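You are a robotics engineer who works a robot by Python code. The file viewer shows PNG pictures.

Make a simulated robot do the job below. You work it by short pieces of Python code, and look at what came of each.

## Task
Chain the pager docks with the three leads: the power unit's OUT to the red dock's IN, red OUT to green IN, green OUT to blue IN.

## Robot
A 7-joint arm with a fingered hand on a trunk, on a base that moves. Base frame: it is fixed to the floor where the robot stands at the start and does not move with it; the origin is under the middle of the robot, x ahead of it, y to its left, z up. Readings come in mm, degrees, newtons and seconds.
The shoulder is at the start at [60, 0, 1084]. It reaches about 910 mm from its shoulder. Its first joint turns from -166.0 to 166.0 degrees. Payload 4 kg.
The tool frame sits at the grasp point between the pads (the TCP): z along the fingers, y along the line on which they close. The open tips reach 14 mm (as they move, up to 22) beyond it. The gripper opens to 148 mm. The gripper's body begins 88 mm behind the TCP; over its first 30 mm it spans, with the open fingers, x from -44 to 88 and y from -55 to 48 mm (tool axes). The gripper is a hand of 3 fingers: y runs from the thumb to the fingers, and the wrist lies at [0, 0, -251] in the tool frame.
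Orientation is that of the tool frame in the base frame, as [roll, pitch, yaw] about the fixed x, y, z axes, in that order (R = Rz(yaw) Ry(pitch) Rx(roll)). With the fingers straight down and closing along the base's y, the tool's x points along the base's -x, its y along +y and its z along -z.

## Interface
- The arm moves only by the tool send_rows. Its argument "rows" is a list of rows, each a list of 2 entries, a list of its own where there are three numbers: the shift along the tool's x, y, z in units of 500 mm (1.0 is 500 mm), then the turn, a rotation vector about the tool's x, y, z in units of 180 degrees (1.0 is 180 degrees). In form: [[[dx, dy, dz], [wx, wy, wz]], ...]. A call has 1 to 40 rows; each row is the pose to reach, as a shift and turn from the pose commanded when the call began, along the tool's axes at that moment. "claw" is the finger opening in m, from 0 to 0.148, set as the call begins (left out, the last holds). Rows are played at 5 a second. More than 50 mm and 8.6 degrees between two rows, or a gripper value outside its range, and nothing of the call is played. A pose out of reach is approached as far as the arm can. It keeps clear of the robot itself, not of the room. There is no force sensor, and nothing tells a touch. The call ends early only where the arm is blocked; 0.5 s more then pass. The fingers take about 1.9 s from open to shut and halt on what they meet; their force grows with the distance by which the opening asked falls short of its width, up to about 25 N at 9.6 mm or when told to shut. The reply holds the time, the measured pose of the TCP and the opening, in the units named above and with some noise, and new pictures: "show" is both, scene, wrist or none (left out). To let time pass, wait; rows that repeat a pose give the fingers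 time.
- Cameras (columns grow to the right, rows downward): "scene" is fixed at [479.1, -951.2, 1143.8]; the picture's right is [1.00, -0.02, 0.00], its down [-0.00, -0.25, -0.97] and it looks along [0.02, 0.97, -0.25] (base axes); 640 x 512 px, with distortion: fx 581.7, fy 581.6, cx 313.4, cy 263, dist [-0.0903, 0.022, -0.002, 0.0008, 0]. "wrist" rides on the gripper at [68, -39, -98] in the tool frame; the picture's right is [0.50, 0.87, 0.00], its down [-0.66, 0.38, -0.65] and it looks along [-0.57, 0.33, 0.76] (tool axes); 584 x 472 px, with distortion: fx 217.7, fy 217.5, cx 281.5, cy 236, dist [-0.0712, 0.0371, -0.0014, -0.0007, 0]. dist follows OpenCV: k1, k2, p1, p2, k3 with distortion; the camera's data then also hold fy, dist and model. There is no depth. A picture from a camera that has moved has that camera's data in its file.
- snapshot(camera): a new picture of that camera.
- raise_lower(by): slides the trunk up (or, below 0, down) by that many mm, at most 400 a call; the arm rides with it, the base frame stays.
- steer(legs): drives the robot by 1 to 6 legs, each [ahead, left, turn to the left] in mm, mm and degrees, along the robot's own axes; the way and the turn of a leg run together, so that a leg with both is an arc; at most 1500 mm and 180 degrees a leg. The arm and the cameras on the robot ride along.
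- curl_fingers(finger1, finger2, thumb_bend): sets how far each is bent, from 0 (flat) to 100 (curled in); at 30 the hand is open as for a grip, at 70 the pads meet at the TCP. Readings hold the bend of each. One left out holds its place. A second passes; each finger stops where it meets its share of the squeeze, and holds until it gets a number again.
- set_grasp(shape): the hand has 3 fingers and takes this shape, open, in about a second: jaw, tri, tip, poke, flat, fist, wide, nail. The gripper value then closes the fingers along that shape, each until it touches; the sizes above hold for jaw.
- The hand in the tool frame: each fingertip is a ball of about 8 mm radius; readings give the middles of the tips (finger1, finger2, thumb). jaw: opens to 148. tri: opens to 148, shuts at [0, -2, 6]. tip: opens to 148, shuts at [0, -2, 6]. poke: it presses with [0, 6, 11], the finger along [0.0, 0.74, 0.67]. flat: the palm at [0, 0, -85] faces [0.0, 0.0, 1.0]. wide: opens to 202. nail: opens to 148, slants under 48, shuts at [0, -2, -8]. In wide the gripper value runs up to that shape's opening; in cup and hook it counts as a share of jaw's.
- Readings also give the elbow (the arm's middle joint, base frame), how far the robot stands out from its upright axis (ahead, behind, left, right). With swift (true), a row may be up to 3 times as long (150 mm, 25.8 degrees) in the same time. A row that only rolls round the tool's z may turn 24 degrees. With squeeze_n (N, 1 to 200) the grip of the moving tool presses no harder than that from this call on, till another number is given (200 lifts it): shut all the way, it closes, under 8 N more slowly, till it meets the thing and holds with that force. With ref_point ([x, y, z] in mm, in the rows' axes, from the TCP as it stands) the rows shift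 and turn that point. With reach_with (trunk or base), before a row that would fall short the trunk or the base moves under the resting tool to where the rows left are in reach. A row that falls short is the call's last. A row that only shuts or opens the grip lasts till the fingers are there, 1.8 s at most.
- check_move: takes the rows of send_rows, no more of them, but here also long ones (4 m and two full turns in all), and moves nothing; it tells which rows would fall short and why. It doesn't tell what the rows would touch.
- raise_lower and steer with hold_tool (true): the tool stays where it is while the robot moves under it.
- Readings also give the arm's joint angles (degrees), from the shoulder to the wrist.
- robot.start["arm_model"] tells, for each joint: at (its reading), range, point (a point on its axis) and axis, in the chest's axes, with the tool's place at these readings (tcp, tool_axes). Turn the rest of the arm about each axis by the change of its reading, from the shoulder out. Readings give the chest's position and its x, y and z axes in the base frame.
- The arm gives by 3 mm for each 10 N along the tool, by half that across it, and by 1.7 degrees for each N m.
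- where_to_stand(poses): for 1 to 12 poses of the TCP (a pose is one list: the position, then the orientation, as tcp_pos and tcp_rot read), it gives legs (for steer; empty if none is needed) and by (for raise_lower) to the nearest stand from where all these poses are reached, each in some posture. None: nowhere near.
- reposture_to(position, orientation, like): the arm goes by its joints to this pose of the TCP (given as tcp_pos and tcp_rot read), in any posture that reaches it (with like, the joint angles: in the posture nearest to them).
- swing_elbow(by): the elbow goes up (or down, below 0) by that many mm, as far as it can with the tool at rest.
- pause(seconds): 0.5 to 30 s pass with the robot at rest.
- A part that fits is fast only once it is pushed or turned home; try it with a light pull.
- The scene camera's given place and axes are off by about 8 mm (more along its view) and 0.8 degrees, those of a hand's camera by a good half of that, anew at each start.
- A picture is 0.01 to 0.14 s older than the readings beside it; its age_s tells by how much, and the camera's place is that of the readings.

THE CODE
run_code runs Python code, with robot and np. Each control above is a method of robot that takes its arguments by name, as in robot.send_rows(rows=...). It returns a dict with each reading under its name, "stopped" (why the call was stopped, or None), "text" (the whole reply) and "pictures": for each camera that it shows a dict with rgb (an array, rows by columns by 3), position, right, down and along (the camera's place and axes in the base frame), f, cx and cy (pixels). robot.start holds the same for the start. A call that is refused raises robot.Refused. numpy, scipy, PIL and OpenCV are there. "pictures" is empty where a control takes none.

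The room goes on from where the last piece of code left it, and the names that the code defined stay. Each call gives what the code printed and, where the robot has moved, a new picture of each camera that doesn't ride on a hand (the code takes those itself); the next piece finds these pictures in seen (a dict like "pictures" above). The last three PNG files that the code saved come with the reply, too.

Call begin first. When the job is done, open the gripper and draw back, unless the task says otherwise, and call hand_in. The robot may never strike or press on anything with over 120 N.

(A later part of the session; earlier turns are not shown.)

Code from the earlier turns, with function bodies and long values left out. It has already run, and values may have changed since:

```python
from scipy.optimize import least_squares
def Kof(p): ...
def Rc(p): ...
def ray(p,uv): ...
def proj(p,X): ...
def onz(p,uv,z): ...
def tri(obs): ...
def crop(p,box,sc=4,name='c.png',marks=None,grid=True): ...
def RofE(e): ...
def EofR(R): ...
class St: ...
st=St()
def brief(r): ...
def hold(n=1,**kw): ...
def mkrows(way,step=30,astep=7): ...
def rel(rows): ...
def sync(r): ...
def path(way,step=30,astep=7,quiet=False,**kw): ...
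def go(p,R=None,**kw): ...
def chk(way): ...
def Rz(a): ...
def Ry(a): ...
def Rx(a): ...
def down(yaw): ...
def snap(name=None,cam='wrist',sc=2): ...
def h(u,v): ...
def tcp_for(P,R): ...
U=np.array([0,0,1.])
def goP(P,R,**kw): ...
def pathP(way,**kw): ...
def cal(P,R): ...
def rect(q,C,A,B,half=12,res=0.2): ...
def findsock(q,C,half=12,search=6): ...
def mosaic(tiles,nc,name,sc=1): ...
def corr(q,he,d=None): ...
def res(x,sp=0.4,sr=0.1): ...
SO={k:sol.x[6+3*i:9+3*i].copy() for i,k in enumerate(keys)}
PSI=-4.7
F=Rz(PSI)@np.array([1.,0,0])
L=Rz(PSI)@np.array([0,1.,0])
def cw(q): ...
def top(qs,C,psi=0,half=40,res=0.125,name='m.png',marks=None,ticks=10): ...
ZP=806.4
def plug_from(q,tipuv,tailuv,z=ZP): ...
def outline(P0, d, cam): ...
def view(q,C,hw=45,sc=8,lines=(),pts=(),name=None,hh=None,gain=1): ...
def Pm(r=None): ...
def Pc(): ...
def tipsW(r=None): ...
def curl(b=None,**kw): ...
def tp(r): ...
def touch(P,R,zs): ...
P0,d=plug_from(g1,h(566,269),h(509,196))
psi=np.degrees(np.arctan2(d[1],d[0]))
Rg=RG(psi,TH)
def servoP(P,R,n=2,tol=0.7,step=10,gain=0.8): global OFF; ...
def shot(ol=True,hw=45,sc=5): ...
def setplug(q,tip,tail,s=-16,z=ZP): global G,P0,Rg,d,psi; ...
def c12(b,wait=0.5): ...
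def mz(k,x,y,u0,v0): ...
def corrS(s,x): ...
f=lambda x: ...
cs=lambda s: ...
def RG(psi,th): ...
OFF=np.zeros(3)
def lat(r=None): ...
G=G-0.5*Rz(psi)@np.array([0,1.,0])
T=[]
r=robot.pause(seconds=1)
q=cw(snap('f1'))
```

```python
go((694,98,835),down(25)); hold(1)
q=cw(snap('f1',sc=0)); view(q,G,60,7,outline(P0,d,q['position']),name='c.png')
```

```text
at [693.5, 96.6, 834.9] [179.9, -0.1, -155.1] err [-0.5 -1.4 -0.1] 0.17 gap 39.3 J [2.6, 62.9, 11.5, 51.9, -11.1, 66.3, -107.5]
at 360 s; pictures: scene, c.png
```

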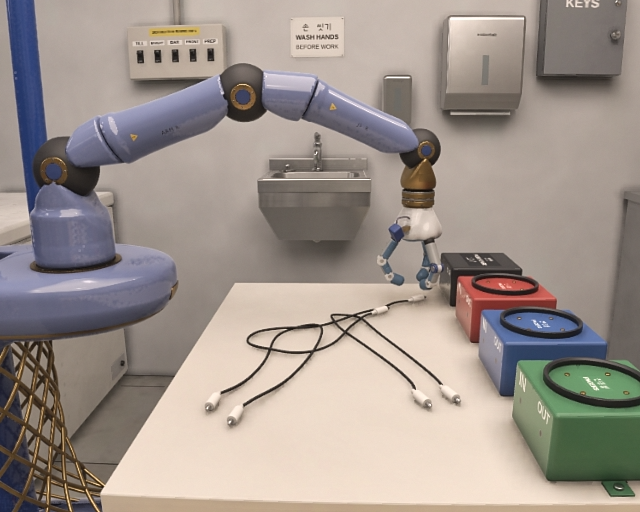

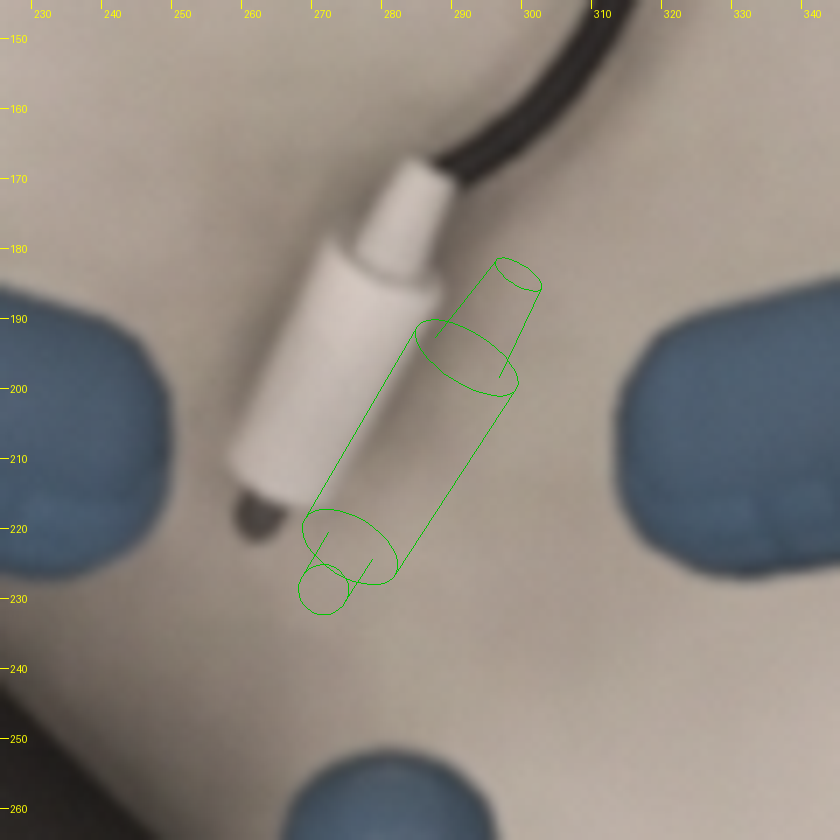

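```python
setplug(q,(262.4,218.2),(287.3,168.8),s=-13)
PT=np.array([0,-4.3,-8.]); Rn=down(psi)
hold(3,claw=0.030,squeeze_n=8)
print(servoP(G+14*U,Rn,3),OFF)
for dz in [8,6,5,4,3,2]:
    r=goP(G+OFF+dz*U,Rn,quiet=True,step=10); print(dz,Pm()-G,tipsW()[:,2])
    if (Pm()-G)[2]-dz>1.6: break
T=[];shot()
r=hold(8,claw=0.0); print(tp(r),tipsW()[:,2]); shot()
r=hold(8); print(tp(r),tipsW()[:,2]); shot()
for dz in [10,20]:
    r=goP(G+OFF+dz*U,Rn,step=4); print(tp(r)); shot(False)
s=cs(snap(cam='scene')); T.append(view(s,Pm(),25,9,pts=list(tipsW())))
mosaic(T,3,'m.png')
```

```text
len 42.26424847954571
plug [707.92  99.82 806.4 ] 30.0
[-0.69  0.24 -1.42] [ 0.84  1.22 -0.19]
8 [0.81 0.54 8.18] [815.58 814.7  815.12]
6 [0.51 0.14 5.38] [812.78 811.9  812.32]
5 [0.11 0.14 4.58] [811.98 811.1  811.52]
4 [-0.29  0.74  2.88] [810.28 809.4  809.82]
3 [-1.49  1.24  3.48] [810.88 810.   810.42]
2 [-1.09 -0.06  2.18] [809.58 808.7  809.12]
[72.0, 72.0, 59.0] [[12.9, 6.9, -9.3], [-11.6, 7.2, -10.6], [-0.7, -15.5, -8.7]] gap 16.4 [809.75 811.   809.04]
[72.0, 72.0, 59.0] [[12.9, 6.9, -9.3], [-12.9, 7.3, -8.7], [-0.7, -15.5, -8.7]] gap 16.2 [810.05 809.4  809.34]
at [693.6, 99.3, 807.0] [179.8, -0.1, -150.0] err [-1.75  1.04 -1.21] 0.23 gap 16.5 J [2.8, 65.6, 12.3, 51.6, -12.4, 64.1, -112.1]
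[72.0, 72.0, 59.0] [[12.9, 6.9, -9.3], [-12.9, 7.3, -8.7], [-0.7, -15.5, -8.7]] gap 16.5
at [694.2, 97.6, 817.6] [179.8, -0.1, -150.0] err [-1.15 -0.66 -0.61] 0.23 gap 16.5 J [2.8, 64.8, 12.4, 51.4, -12.3, 65.1, -112.2]
[72.0, 72.0, 59.0] [[12.9, 6.9, -9.3], [-12.9, 7.3, -8.7], [-0.7, -15.5, -8.7]] gap 16.5
at 372 s; pictures: scene, m.png
```

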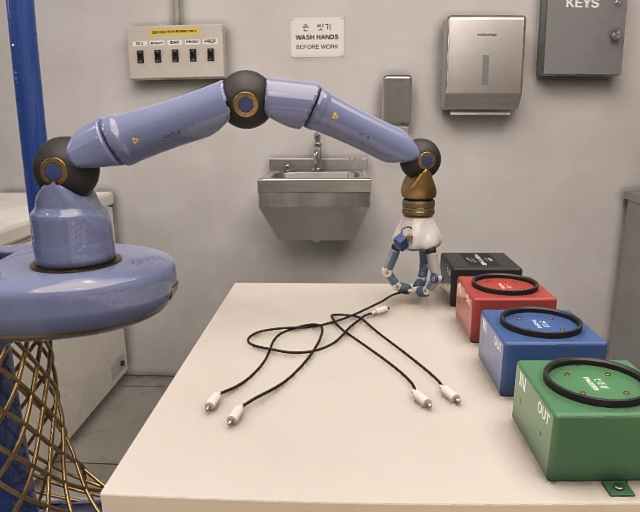

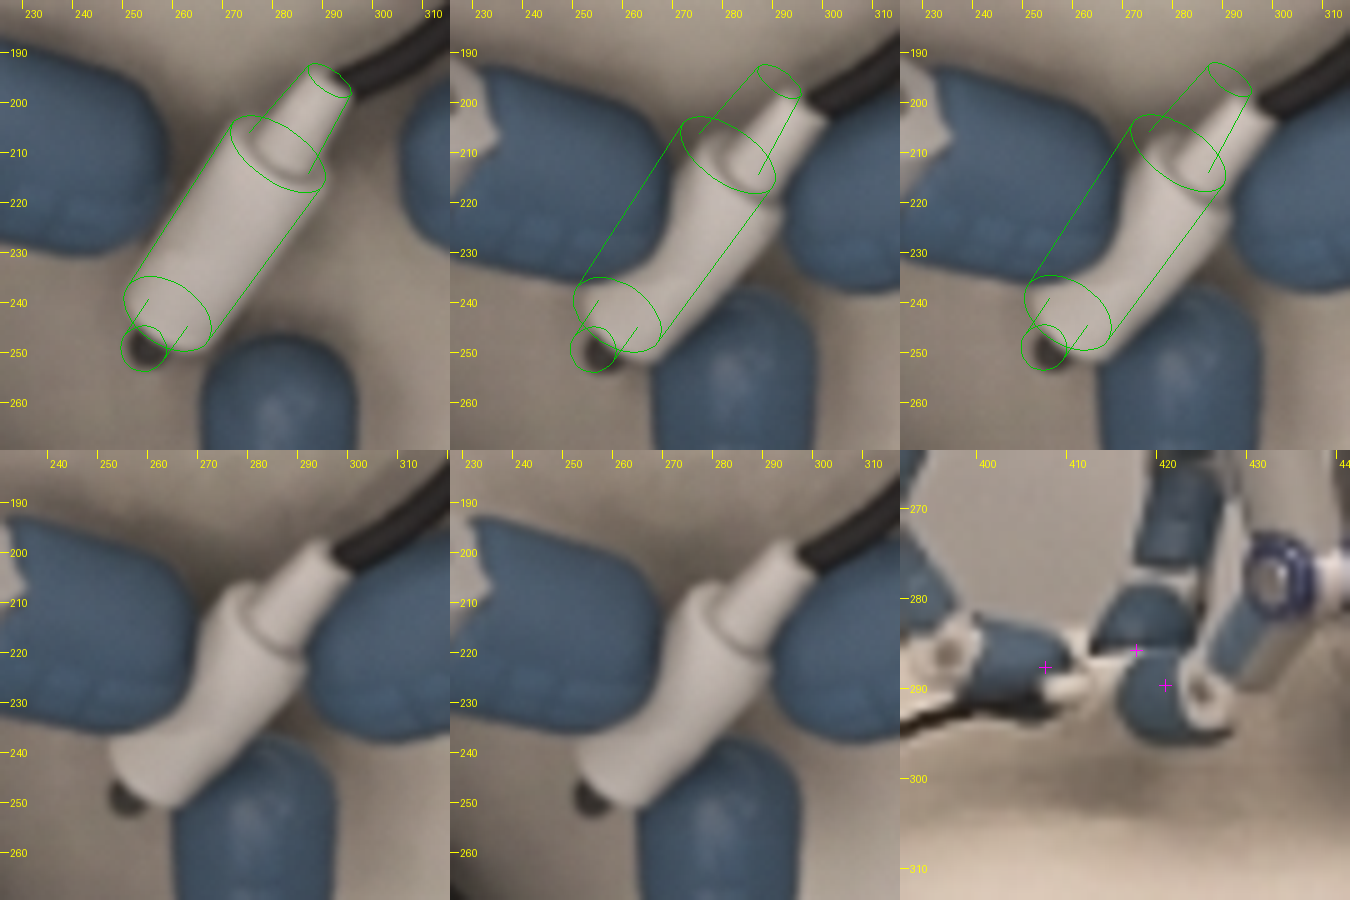

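```python
T=[]
goP((692,160,826),down(35),step=10); print(tp(st.last)); shot(False)
goP((695,220,826),down(40),step=10); print(tp(st.last)); shot(False)
goP((680,100,826),down(5),step=12,astep=4); print(tp(st.last)); shot(False)
goP((688,88,815),down(-8),step=8,astep=4); print(tp(st.last)); shot(False)
snap('f1')
mosaic(T,4,'m.png',0.75)
```

```text
at [687.7, 162.4, 818.0] [179.8, -0.3, -145.1] err [-1.83 -1.12  0.  ] 0.37 gap 16.6 J [-2.9, 65.1, 13.3, 51.1, -13.4, 65.3, -110.5]
[72.0, 72.0, 59.0] [[12.9, 6.9, -9.3], [-12.9, 7.3, -8.7], [-0.7, -15.5, -8.7]] gap 16.6
at [691.8, 223.2, 817.7] [-179.7, -0.2, -140.1] err [-0.44 -0.09 -0.3 ] 0.37 gap 16.9 J [-8.8, 69.1, 14.2, 42.8, -14.4, 69.4, -110.7]
[72.0, 72.0, 59.0] [[12.9, 6.9, -9.3], [-12.9, 7.3, -8.7], [-0.7, -15.5, -8.7]] gap 16.9
at [678.6, 102.8, 816.9] [179.9, 0.0, -174.8] err [-1.03 -1.48 -1.1 ] 0.22 gap 17.1 J [0.9, 60.8, 8.2, 59.2, -8.3, 60.5, -87.9]
[72.0, 72.0, 59.0] [[12.9, 6.9, -9.3], [-12.9, 7.3, -8.7], [-0.7, -15.5, -8.7]] gap 17.1
at [688.6, 92.1, 806.6] [-179.9, -0.2, 172.2] err [ 0.   -0.16 -0.4 ] 0.3 gap 17.2 J [0.6, 63.8, 5.7, 54.6, -5.8, 62.0, -77.4]
[72.0, 72.0, 59.0] [[12.9, 6.9, -9.3], [-13.1, 6.7, -9.9], [-0.7, -15.5, -8.7]] gap 17.2
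at 379 s; pictures: scene, f1.png, m.png
```

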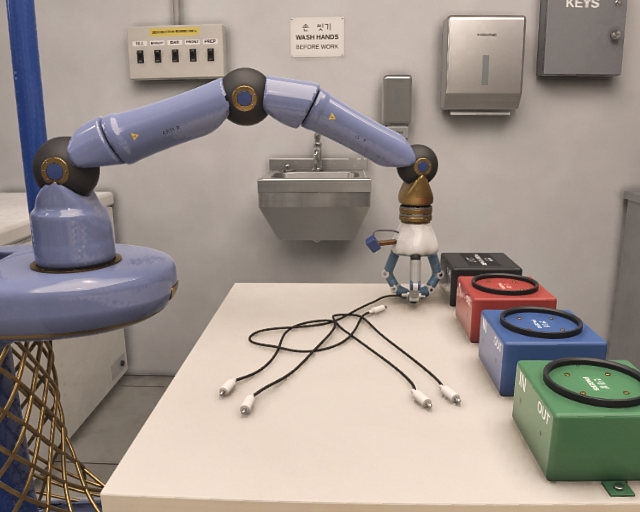

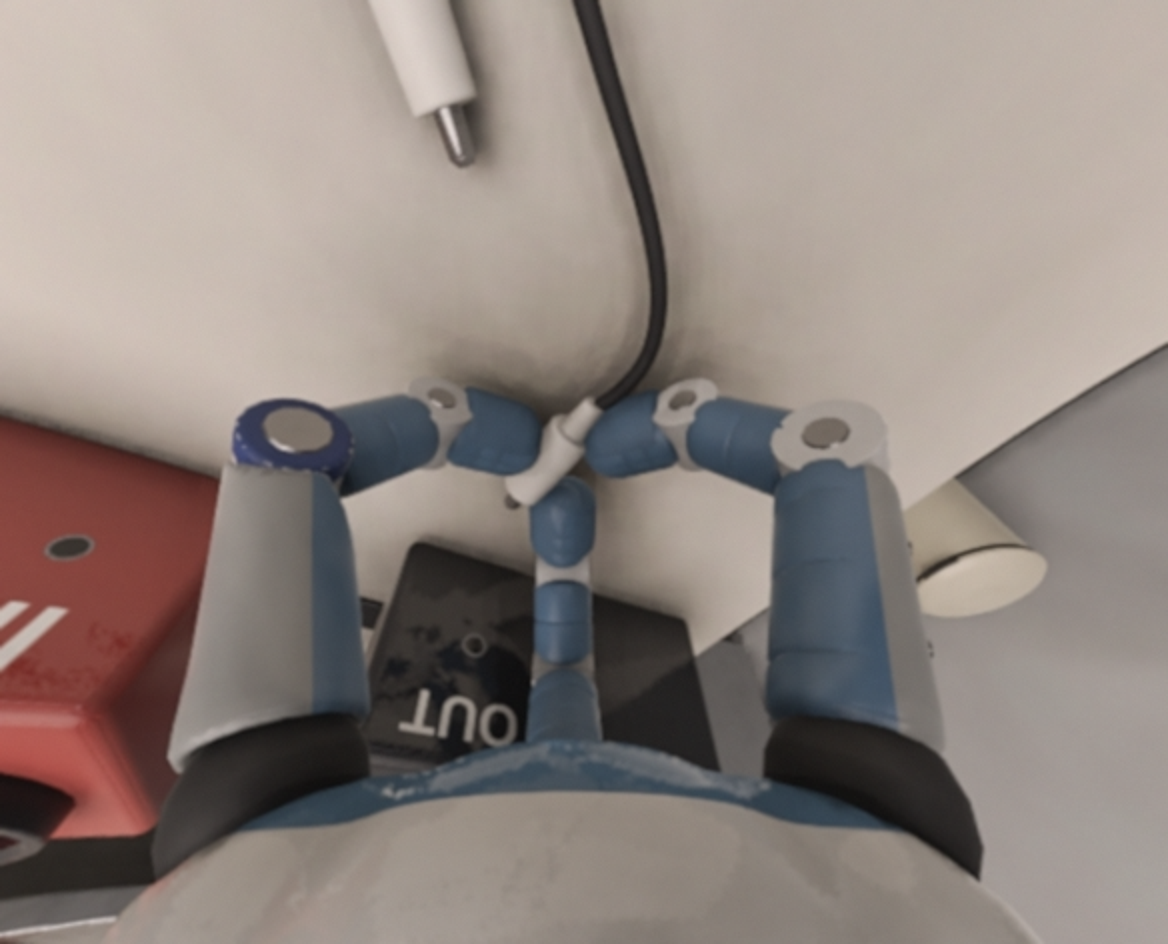

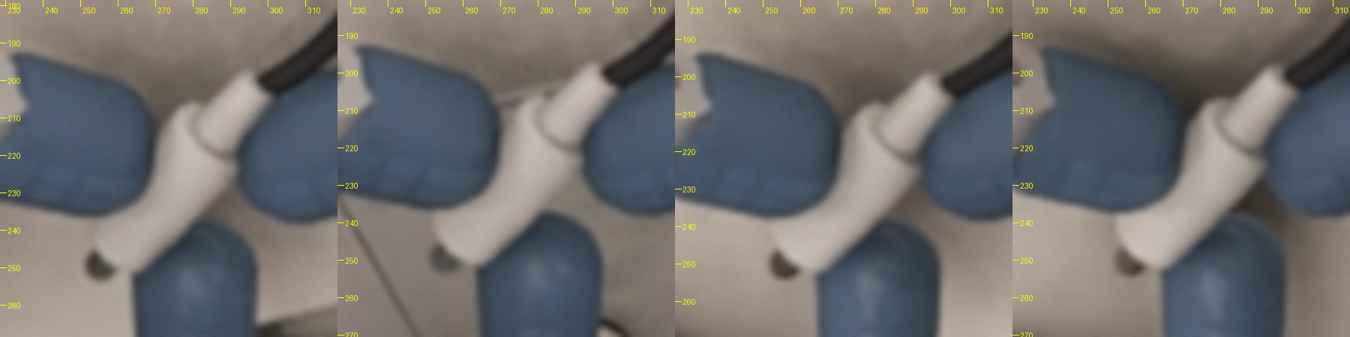

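```python
goP((688,88,809),down(-8),step=3); print(Pm())
r=hold(6,claw=0.032); print(tp(r))
goP((688,88,840),down(-8),step=8); hold(1)
qP=cw(snap('f1',sc=0)); view(qP,np.array([688,88,ZP]),60,7,name='d.png')
PT=np.array([0,6.5,-8.])
goP((560,-50,900),down(-50))
goP((520,-200,900),RG(PSI,15))
r=hold(4,claw=0.04)
curl(thumb_bend=100); r=robot.pause(seconds=2); print(tp(r))
T=[]
s=cs(snap(cam='scene')); T.append(view(s,Pm()+30*U,50,5,pts=list(tipsW(r)[:2])))
hold(1,squeeze_n=7.9)
r=robot.curl_fingers(finger1=82,finger2=82); print(tp(r)); 
s=cs(snap(cam='scene')); T.append(view(s,Pm()+30*U,50,5,pts=list(tipsW(r)[:2])))
for i in range(4): r=robot.pause(seconds=0.5); print(tp(r))
s=cs(snap(cam='scene')); T.append(view(s,Pm()+30*U,50,5,pts=list(tipsW(r)[:2])))
mosaic(T,3,'m.png')
```

```text
at [688.3, 90.6, 801.8] [-179.9, -0.2, 172.3] err [-0.3  -1.66  0.8 ] 0.37 gap 17.2 J [0.7, 64.2, 5.7, 54.9, -5.9, 61.3, -77.5]
[687.75  86.35 809.81]
[66.0, 67.0, 55.0] [[20.5, 11.3, -7.9], [-20.0, 11.0, -9.5], [-0.1, -24.0, -7.1]] gap 31.4
at [689.3, 91.0, 831.8] [180.0, -0.1, 172.3] err [ 0.7  -1.26 -0.2 ] 0.32 gap 31.4 J [0.7, 61.6, 5.9, 54.6, -5.8, 64.2, -77.5]
at [555.1, -54.7, 891.8] [179.9, -0.3, 129.8] err [ 0.08 -0.52 -0.2 ] 0.37 gap 31.4 J [11.3, 35.8, -4.7, 92.7, 3.7, 51.8, -57.1]
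at [516.5, -200.3, 891.4] [165.0, 0.3, 85.3] err [ 0.69 -0.64  0.81] 0.3 gap 31.4 J [27.7, 31.4, -9.1, 102.7, 21.5, 34.9, -46.7]
curl [63.0, 63.0, 87.0] [[23.8, 13.8, -8.4], [-23.3, 14.7, -7.7], [0.5, -6.7, -13.0]] 17.5
[63.0, 63.0, 100.0] [[23.8, 13.8, -8.4], [-23.3, 14.7, -7.7], [0.1, 25.2, -40.9]] gap 27.2
[66.0, 66.0, 100.0] [[19.5, 11.1, -5.5], [-19.1, 11.0, -3.9], [0.0, 28.2, -38.8]] gap 28.0
[68.0, 68.0, 100.0] [[15.8, 9.3, -2.8], [-16.3, 9.2, -2.9], [-0.3, 28.0, -38.4]] gap 28.4
[70.0, 69.0, 100.0] [[13.0, 7.0, -1.7], [-13.5, 7.7, -1.7], [-0.3, 28.0, -38.4]] gap 29.1
[72.0, 72.0, 100.0] [[7.8, 5.2, -2.6], [-8.5, 4.7, -3.8], [-0.5, 28.1, -40.5]] gap 30.0
[73.0, 73.0, 100.0] [[6.6, 1.7, -3.2], [-7.2, 2.5, -3.1], [0.1, 27.1, -41.2]] gap 31.2
at 396 s; pictures: scene, d.png, m.png
```

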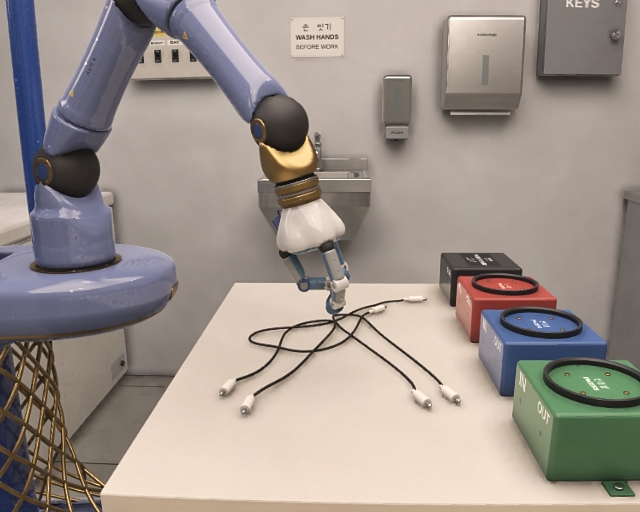

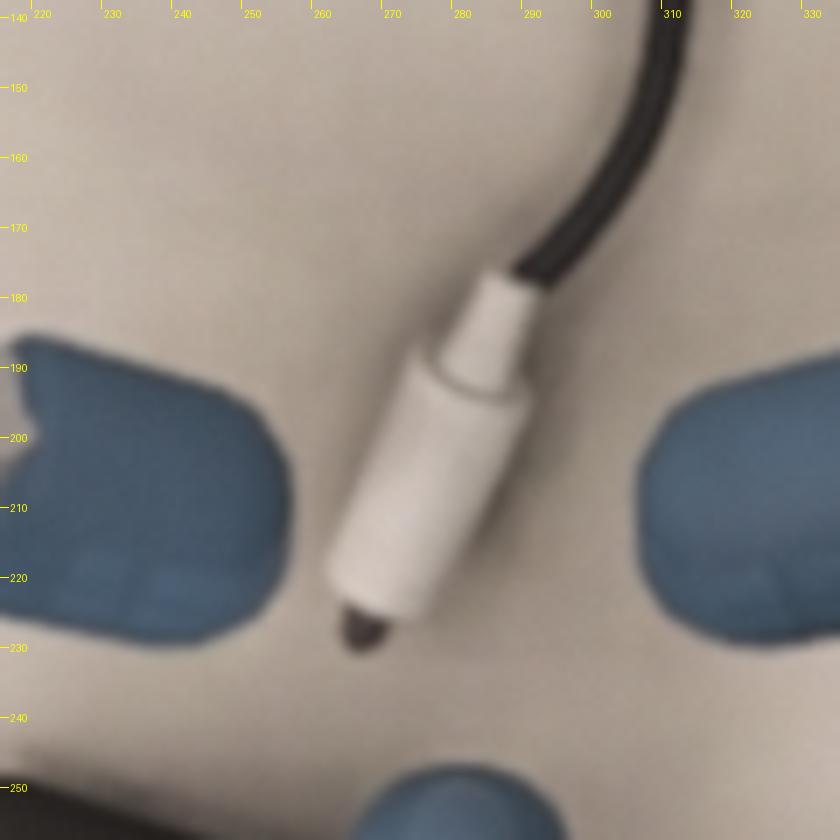

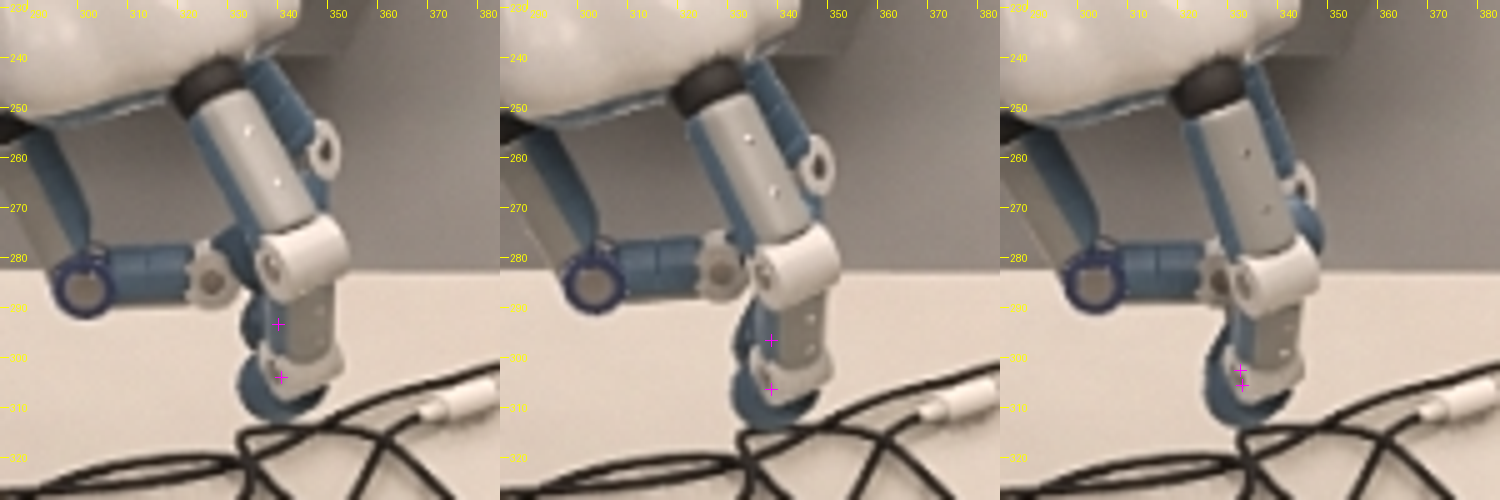

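```python
def prep(claw=0.024,thumb=100):
    robot.curl_fingers(finger1=55,finger2=55); hold(1,squeeze_n=200)
    robot.set_grasp(shape='nail'); hold(4,claw=0.04)
    robot.curl_fingers(thumb_bend=thumb)
def prepn(claw=0.024):
    hold(1,squeeze_n=200); robot.curl_fingers(finger1=55,finger2=55)
    robot.set_grasp(shape='nail'); hold(6,claw=claw); r=robot.pause(seconds=0.5); print('nail',tp(r))
    robot.curl_fingers(thumb_bend=100); r=robot.pause(seconds=1.5); st.last=r; print('prep',tp(r))
for tgt in [88,100]:
    prepn(0.027)
    hold(1,squeeze_n=7.9)
    r=robot.curl_fingers(finger1=tgt,finger2=tgt); print(tgt,tp(r))
    for i in range(4): r=hold(1); print(r['t'],tp(r))
```

```text
nail [68.0, 68.0, 56.0] [[18.5, 10.9, -8.2], [-17.7, 9.8, -7.4], [0.3, -21.4, -7.5]] gap 26.6
prep [68.0, 68.0, 100.0] [[18.5, 10.9, -8.2], [-17.7, 9.8, -7.4], [0.0, 28.4, -38.7]] gap 24.8
88 [73.0, 73.0, 100.0] [[10.1, 5.8, -7.7], [-9.8, 5.2, -8.9], [0.2, 27.5, -40.3]] gap 24.4
407.9 [75.0, 75.0, 100.0] [[7.4, 2.9, -9.8], [-6.2, 2.2, -8.3], [-0.6, 28.4, -41.5]] gap 26.9
408.4 [75.0, 75.0, 100.0] [[6.9, 3.7, -7.5], [-6.0, 2.1, -8.9], [0.2, 27.0, -41.4]] gap 27.0
409.1 [75.0, 76.0, 100.0] [[7.3, 1.9, -9.2], [-4.7, 1.0, -9.7], [0.2, 27.0, -41.4]] gap 27.0
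409.8 [75.0, 76.0, 100.0] [[6.4, 2.7, -8.7], [-4.7, 1.0, -9.7], [0.2, 27.0, -41.4]] gap 27.1
nail [68.0, 68.0, 56.0] [[19.3, 10.4, -7.6], [-18.3, 11.1, -8.2], [0.8, -22.1, -7.5]] gap 27.4
prep [68.0, 68.0, 100.0] [[19.3, 10.4, -7.6], [-18.3, 11.1, -8.2], [-0.1, 28.6, -38.3]] gap 25.0
100 [77.0, 77.0, 100.0] [[6.4, 3.4, -15.1], [-6.4, 2.7, -16.3], [-0.3, 27.0, -41.2]] gap 20.4
422.2 [78.0, 78.0, 100.0] [[8.1, 2.0, -16.5], [-7.1, 0.9, -17.9], [0.5, 26.6, -41.9]] gap 20.5
422.9 [78.0, 79.0, 100.0] [[8.1, 2.0, -18.3], [-7.1, 0.9, -17.9], [0.7, 27.6, -42.9]] gap 20.9
423.5 [78.0, 79.0, 100.0] [[8.1, 2.0, -18.3], [-7.1, 0.9, -17.9], [0.7, 27.6, -42.9]] gap 20.8
424.2 [78.0, 78.0, 100.0] [[8.1, 2.0, -18.3], [-7.1, 0.9, -17.9], [0.4, 26.5, -42.4]] gap 20.3
at 424 s; pictures: scene
```

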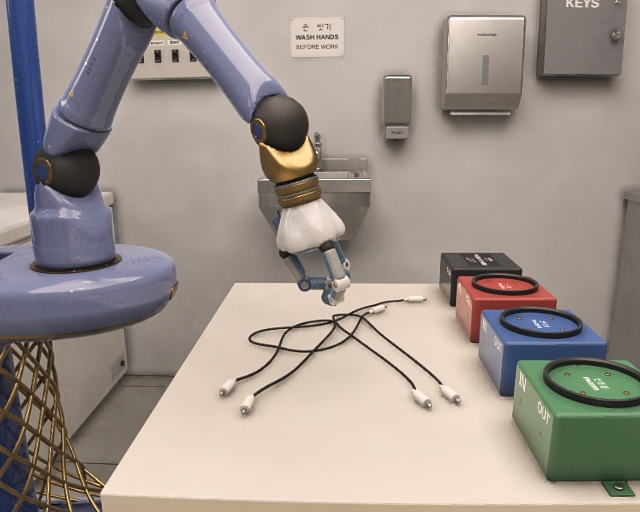

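```python
TH=18
setplug(qP,(267.4,227.3),(288.7,177.3),s=-17)
prepn(0.027)
goP((640,40,880),RG(0,TH)); goP(G+40*U-8*d,Rg)
OFF=np.zeros(3)
print(servoP(G+14*U,Rg,3),OFF); hold(1)
q=cw(snap('f1',sc=0)); view(q,G,50,8,outline(P0,d,q['position']),name='c.png')
```

```text
len 42.687761147933514
plug [706.73  90.78 806.4 ] 1.8
nail [68.0, 68.0, 56.0] [[18.8, 11.3, -7.7], [-19.1, 11.3, -7.6], [0.1, -22.0, -8.2]] gap 26.6
prep [68.0, 68.0, 100.0] [[18.8, 11.3, -7.7], [-19.1, 11.3, -7.6], [0.0, 28.0, -37.9]] gap 24.6
at [635.7, 38.8, 870.2] [162.0, -0.2, 90.0] err [-0.59 -1.2  -0.18] 0.2 gap 24.6 J [-5.2, 37.8, -12.2, 97.0, 18.0, 28.8, -17.6]
at [677.8, 88.8, 836.9] [162.1, -0.1, 91.7] err [-0.23 -1.07  0.12] 0.19 gap 24.6 J [-10.0, 47.1, -12.5, 86.2, 17.4, 30.5, -12.5]
[ 1.07 -1.95  0.52] [ 0.27 -0.24  0.54]
at 440 s; pictures: scene, c.png
```

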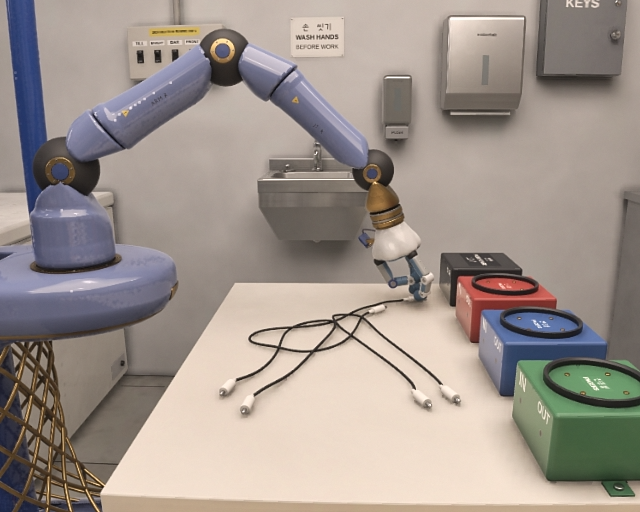

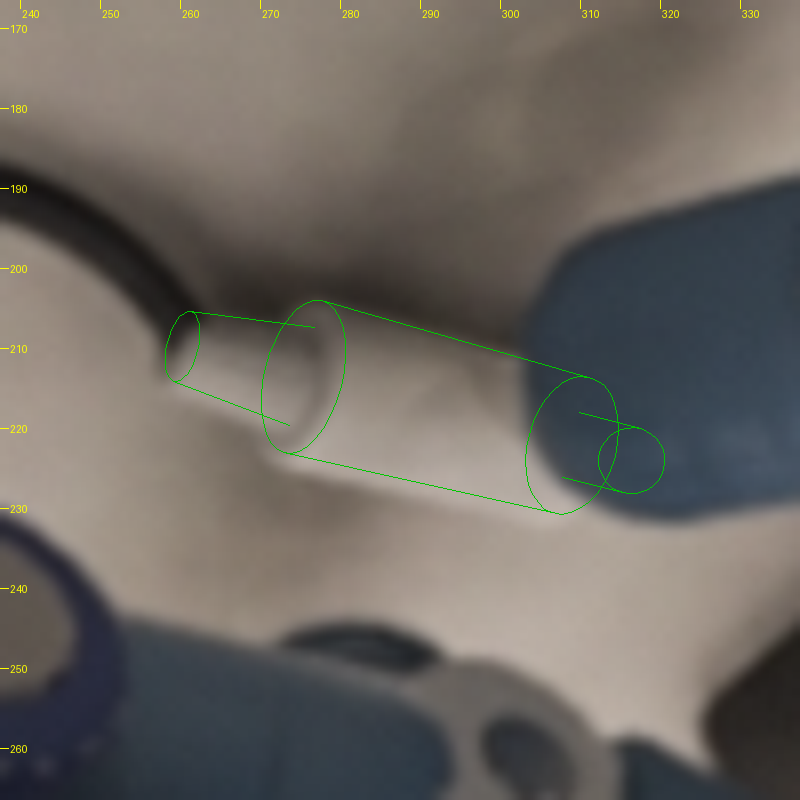

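```python
for dz in [7,5,4,3,2,1,0]:
    r=goP(G+OFF+dz*U,Rg,quiet=True,step=10); print(dz,Pm()-G,tipsW()[:2,2])
    if (Pm()-G)[2]-dz>1.8: break
T=[];shot()
zt=(Pm()-G)[2]
goP(G+OFF+(zt+0.3)*U,Rg,quiet=True); print(Pm()-G)
hold(1,squeeze_n=7.9)
c12(89); print(lat(),Pm()-G); shot()
st.last=robot.pause(seconds=1.5); print(lat(),Pm()-G); shot()
for dz in [9,18]:
    r=goP(G+OFF+dz*U,Rg,step=3); print(lat()); shot(False)
s=cs(snap(cam='scene')); T.append(view(s,Pm(),25,9,pts=list(tipsW()[:2])))
mosaic(T,3,'m.png')
```

```text
7 [-1.31 -2.25  6.61] [814.23 814.07]
5 [-0.81 -2.45  6.01] [813.63 813.47]
4 [-1.01 -2.15  3.91] [811.53 811.37]
3 [-1.03 -2.05  3.72] [811.35 811.19]
2 [-0.53 -0.85  1.02] [808.65 808.49]
1 [-0.53 -0.85  0.82] [808.45 808.29]
0 [-0.53 -0.85  0.72] [808.35 808.19]
[-0.53 -0.85  0.82]
c 89 [70.0, 71.0, 100.0] [[16.3, 9.1, -7.6], [-13.9, 8.1, -7.2]] [809.88 809.3 ]
half 15.1 lat -0.3 0.1 z -7.6 -7.2 [-0.63 -1.19  3.12]
half 15.1 lat -0.3 0.1 z -7.6 -7.2 [-0.63 -1.19  3.12]
at [685.2, 88.7, 804.5] [162.1, 0.0, 91.8] err [-1.1  -1.18 -1.82] 0.1 gap 28.0 J [-9.0, 51.4, -11.3, 84.0, 17.8, 28.2, -12.8]
half 14.9 lat -0.3 -0.6 z -7.6 -6.0
at [686.6, 89.4, 815.6] [162.2, 0.0, 91.8] err [ 0.3  -0.48  0.28] 0.2 gap 27.1 J [-9.3, 50.4, -11.6, 84.0, 17.5, 29.2, -12.6]
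half 14.9 lat -0.3 -0.6 z -7.6 -6.0
at 449 s; pictures: scene, m.png
```

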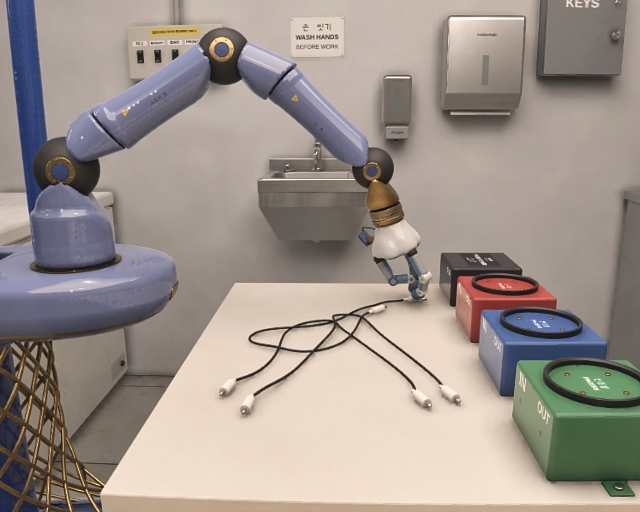

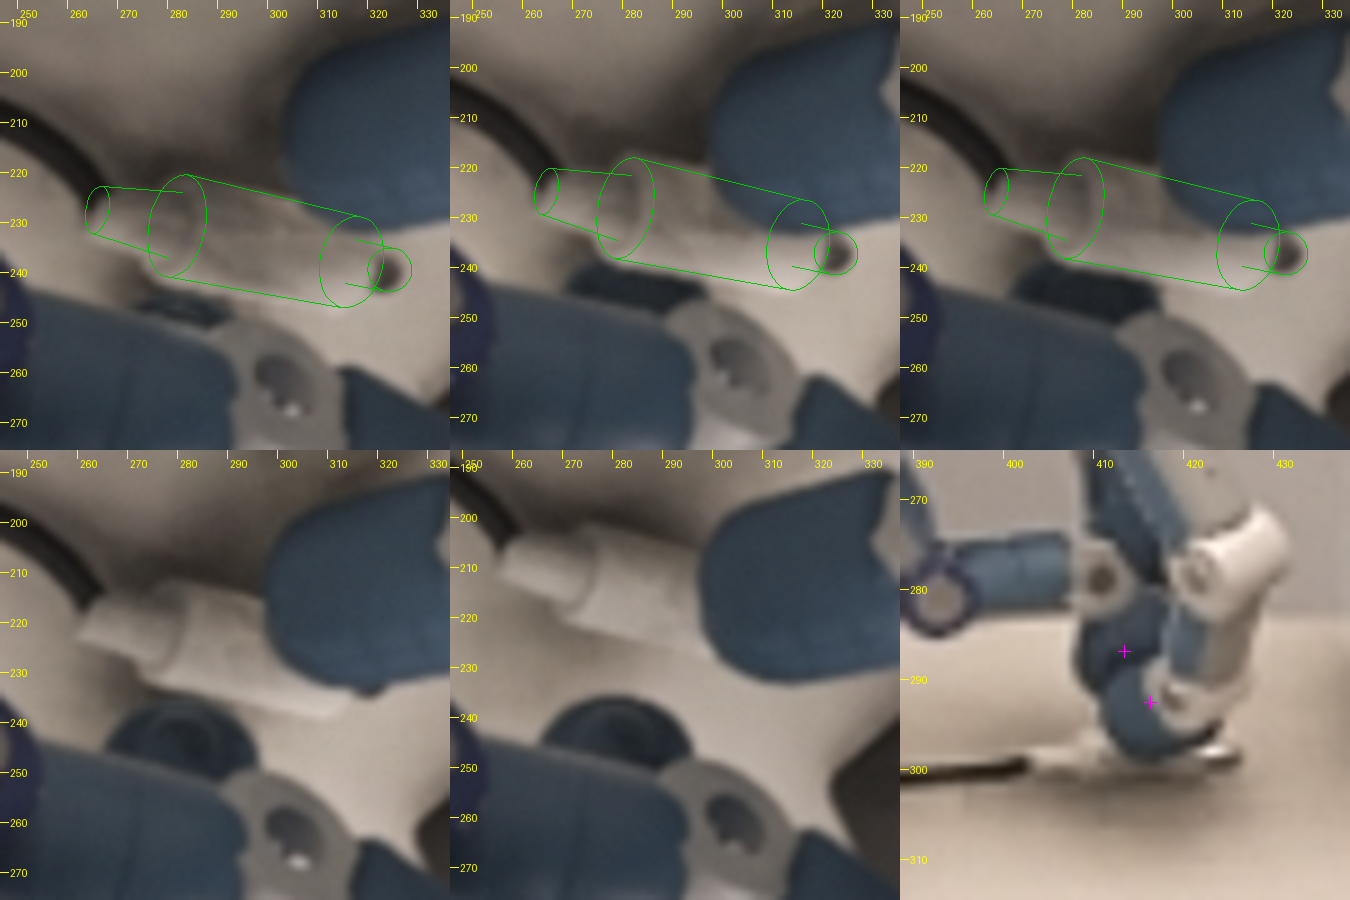

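```python
OFF=OFF+np.array([0.6,1.0,0])
goP(G+OFF+8*U,Rg,quiet=True,step=5)
goP(G+OFF+2.3*U,Rg,quiet=True,step=3); print(Pm()-G,tipsW()[:2,2])
T=[];shot()
dz=2.3
for i in range(4):
    c12(92); print(lat(),Pm()-G); shot()
    if (st.last['fingertips'][0][0]-st.last['fingertips'][1][0])/2<12.3: break
    dz+=0.8; goP(G+OFF+dz*U,Rg,quiet=True)
r=goP(G+OFF+7*U,Rg,step=2); print(lat()); shot(False)
c12(90); print(lat()); shot(False)
r=goP(G+OFF+18*U,Rg,step=3); print(lat()); shot(False)
s=cs(snap(cam='scene')); T.append(view(s,Pm(),25,9,pts=list(tipsW()[:2])))
mosaic(T,3,'m.png')
```

```text
[-0.81 -0.31  3.21] [810.   809.17]
c 92 [72.0, 71.0, 100.0] [[12.7, 6.6, -9.1], [-12.4, 7.2, -6.8]] [811.97 810.01]
half 12.6 lat -0.6 0.0 z -9.1 -6.8 [-0.41 -1.01  4.51]
c 92 [72.0, 71.0, 100.0] [[11.7, 5.8, -8.2], [-13.1, 5.3, -6.4]] [811.17 809.34]
half 12.4 lat -0.8 -2.0 z -8.2 -6.4 [0.89 0.49 4.81]
c 92 [72.0, 71.0, 100.0] [[10.6, 6.3, -6.1], [-13.1, 5.3, -6.4]] [810.34 810.32]
half 11.8 lat 0.2 -2.0 z -6.1 -6.4 [ 0.09 -0.22  5.81]
at [685.4, 90.0, 803.2] [162.2, 0.0, 91.8] err [-1.5  -0.88 -1.12] 0.2 gap 27.2 J [-9.1, 51.7, -11.2, 83.8, 17.6, 28.1, -12.5]
half 12.1 lat 0.2 -1.6 z -6.1 -5.0
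c 90 [72.0, 71.0, 100.0] [[11.1, 5.3, -4.2], [-12.9, 6.1, -3.9]] [809.13 809.09]
half 12.0 lat -1.0 -1.2 z -4.2 -3.9
at [685.2, 89.3, 814.1] [162.2, 0.0, 91.8] err [-1.7  -1.58 -1.22] 0.2 gap 29.0 J [-9.3, 50.4, -11.5, 84.0, 17.4, 29.2, -12.3]
half 12.0 lat -1.0 -1.2 z -4.2 -3.9
at 461 s; pictures: scene, m.png
```

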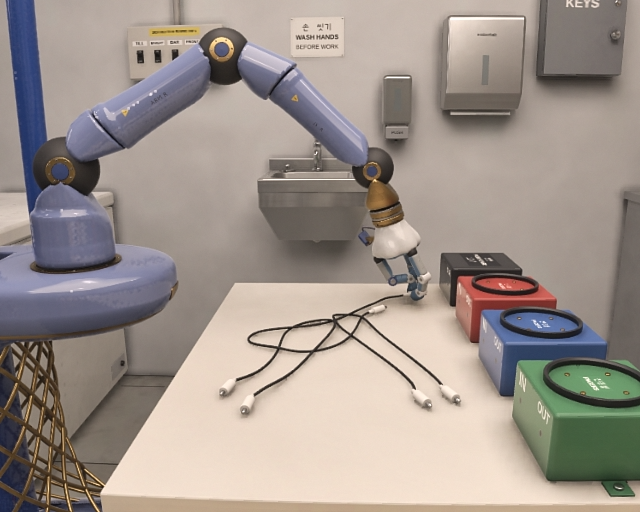

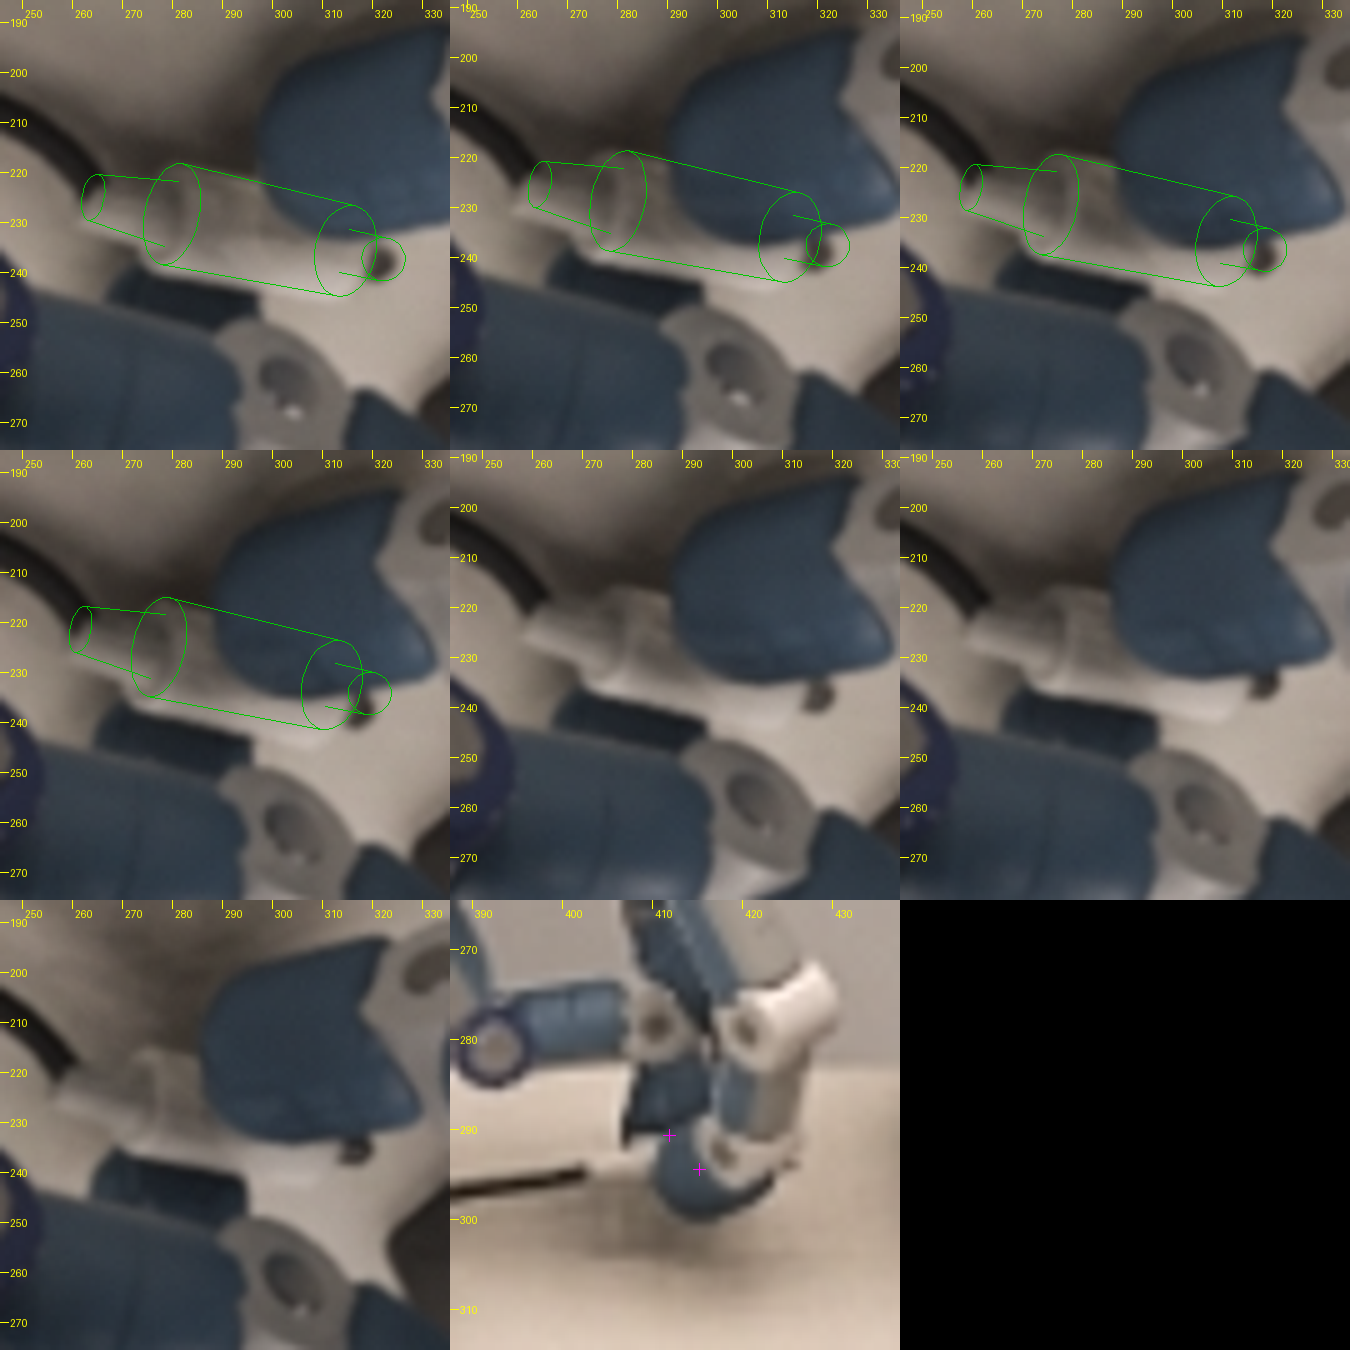

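```python
PT=np.array([0,5.7,-4.])
T=[]
goP(Pc()+10*U,RG(-2,TH),step=4); 
Ri=RG(PSI,TH)
goP(SO['pO']-48*F+1*U+OFF,Ri,step=4,astep=2); print(lat()); hold(1)
q=cw(snap('f1')); s=cs(snap(cam='scene'))
mosaic([view(q,Pm()+5*F,45,8,pts=[SO['pO']]),view(s,Pm()+15*F,24,15,pts=list(tipsW()[:2])+[SO['pO']])],2,'m.png')
```

```text
at [686.7, 90.3, 825.5] [162.1, -0.1, 88.1] err [-0.2  -0.86  0.18] 0.17 gap 29.0 J [-11.4, 49.6, -13.9, 83.9, 17.6, 30.4, -8.0]
at [700.5, 90.6, 835.3] [162.3, -0.1, 85.7] err [-0.95 -0.75  0.88] 0.51 gap 28.9 J [-12.4, 51.1, -15.8, 79.3, 17.5, 34.1, -4.4]
half 11.8 lat -0.8 -1.2 z -6.1 -3.9
at 464 s; pictures: scene, f1.png, m.png
```

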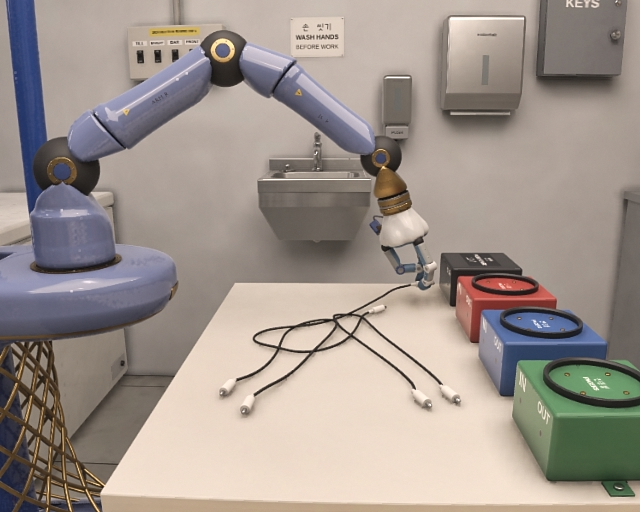

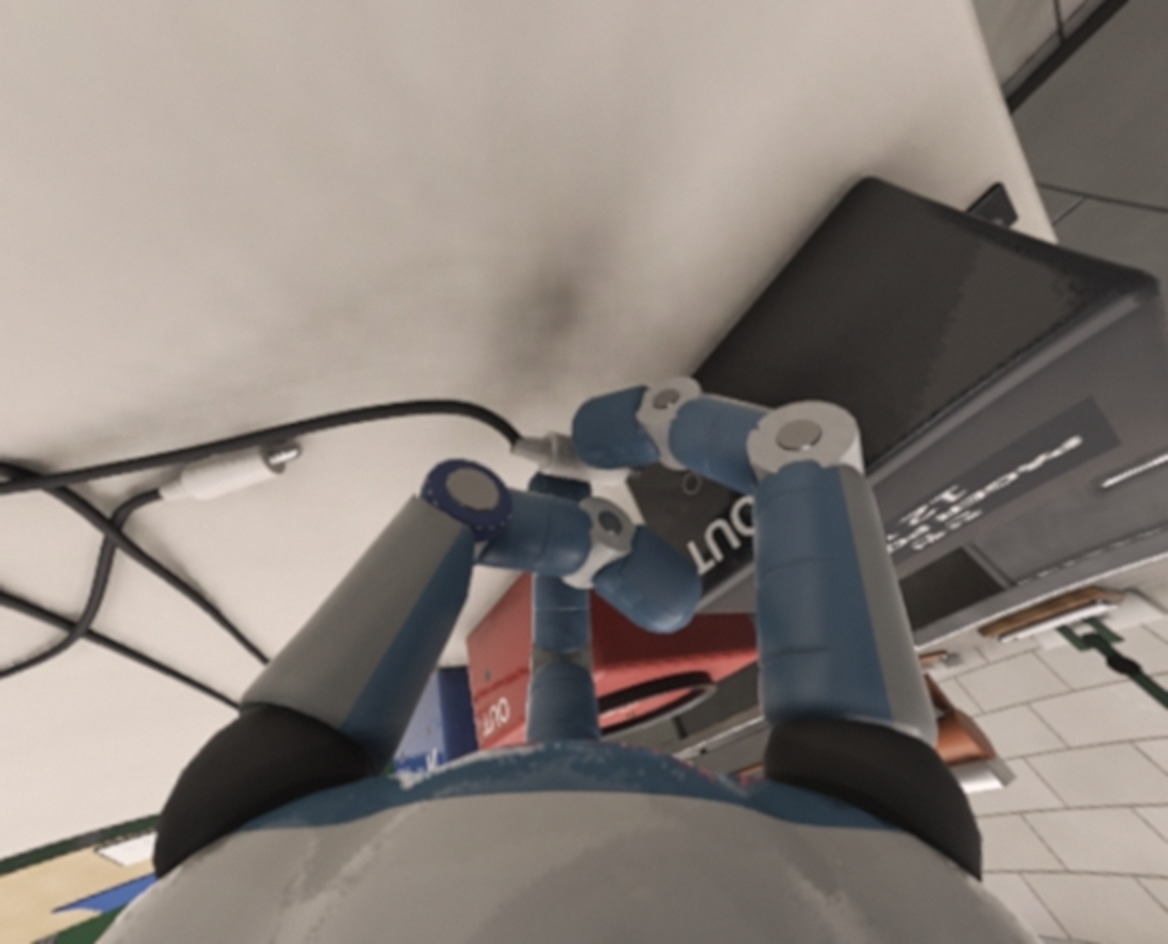

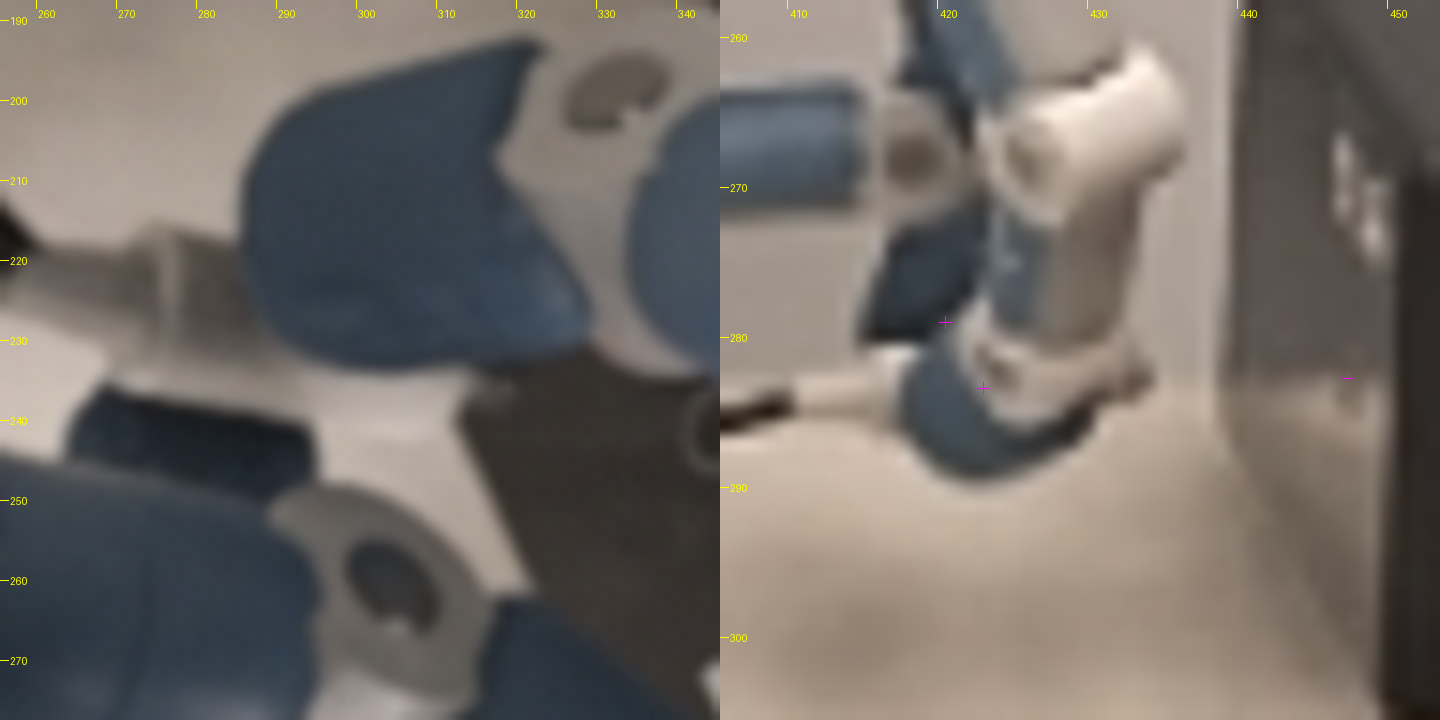

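```python
def dirv(ya,pi): 
    ya,pi=np.radians([ya,pi]); return np.array([np.cos(ya)*np.cos(pi),np.sin(ya)*np.cos(pi),np.sin(pi)])
def fitplug(obs,P,ya,pi):
    # obs: (pic, s, uv, sigma)
    f=lambda x: np.concatenate([(proj(p,x[:3]+s*dirv(x[3],x[4]))-np.array(uv))/sg for p,s,uv,sg in obs])
    so=least_squares(f,np.r_[P,ya,pi]); x=so.x; sd=np.sqrt(np.diag(np.linalg.inv(so.jac.T@so.jac)))
    print('fit',x,'sd',sd,'res',so.fun); return x[:3],dirv(x[3],x[4]),x[3],x[4]
def FLU(v): return np.array([v@F,v@L,v[2]])
Ph,dh,ya,pi=fitplug([(q,6.75,(316.3,235.0),0.5),(q,-36,(258,222),0.7),(s,6.75,(432.8,282.7),0.4),(s,-36,(410.3,284.1),0.3)],Pm()+17*F,PSI,0)
print('tip-socket',FLU(Ph+9.5*dh-SO['pO']),'pinch rel',FLU(Pm()-Ph))
mosaic([view(q,Pm()+0*F,45,8,outline(Ph,dh,q['position']),pts=[SO['pO']]),view(s,Pm()+10*F,24,15,outline(Ph,dh,s['position']),pts=[SO['pO']])],2,'m.png')
uv,sc_,im=findsock(q,SO['pO']); print(uv,proj(q,SO['pO']),sc_)
```

```text
fit [718.38  87.36 837.37  -3.43   1.71] sd [0.3  0.38 0.37 0.83 0.76] res [ 0.92  0.5  -0.58 -0.18  0.12  1.63 -0.59 -0.35]
tip-socket [-24.7   -1.55  -0.79] pinch rel [-13.77   1.89   3.17]
[345.44 240.92] [346.58 240.95] 23.29993
at 464 s; pictures: m.png
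```

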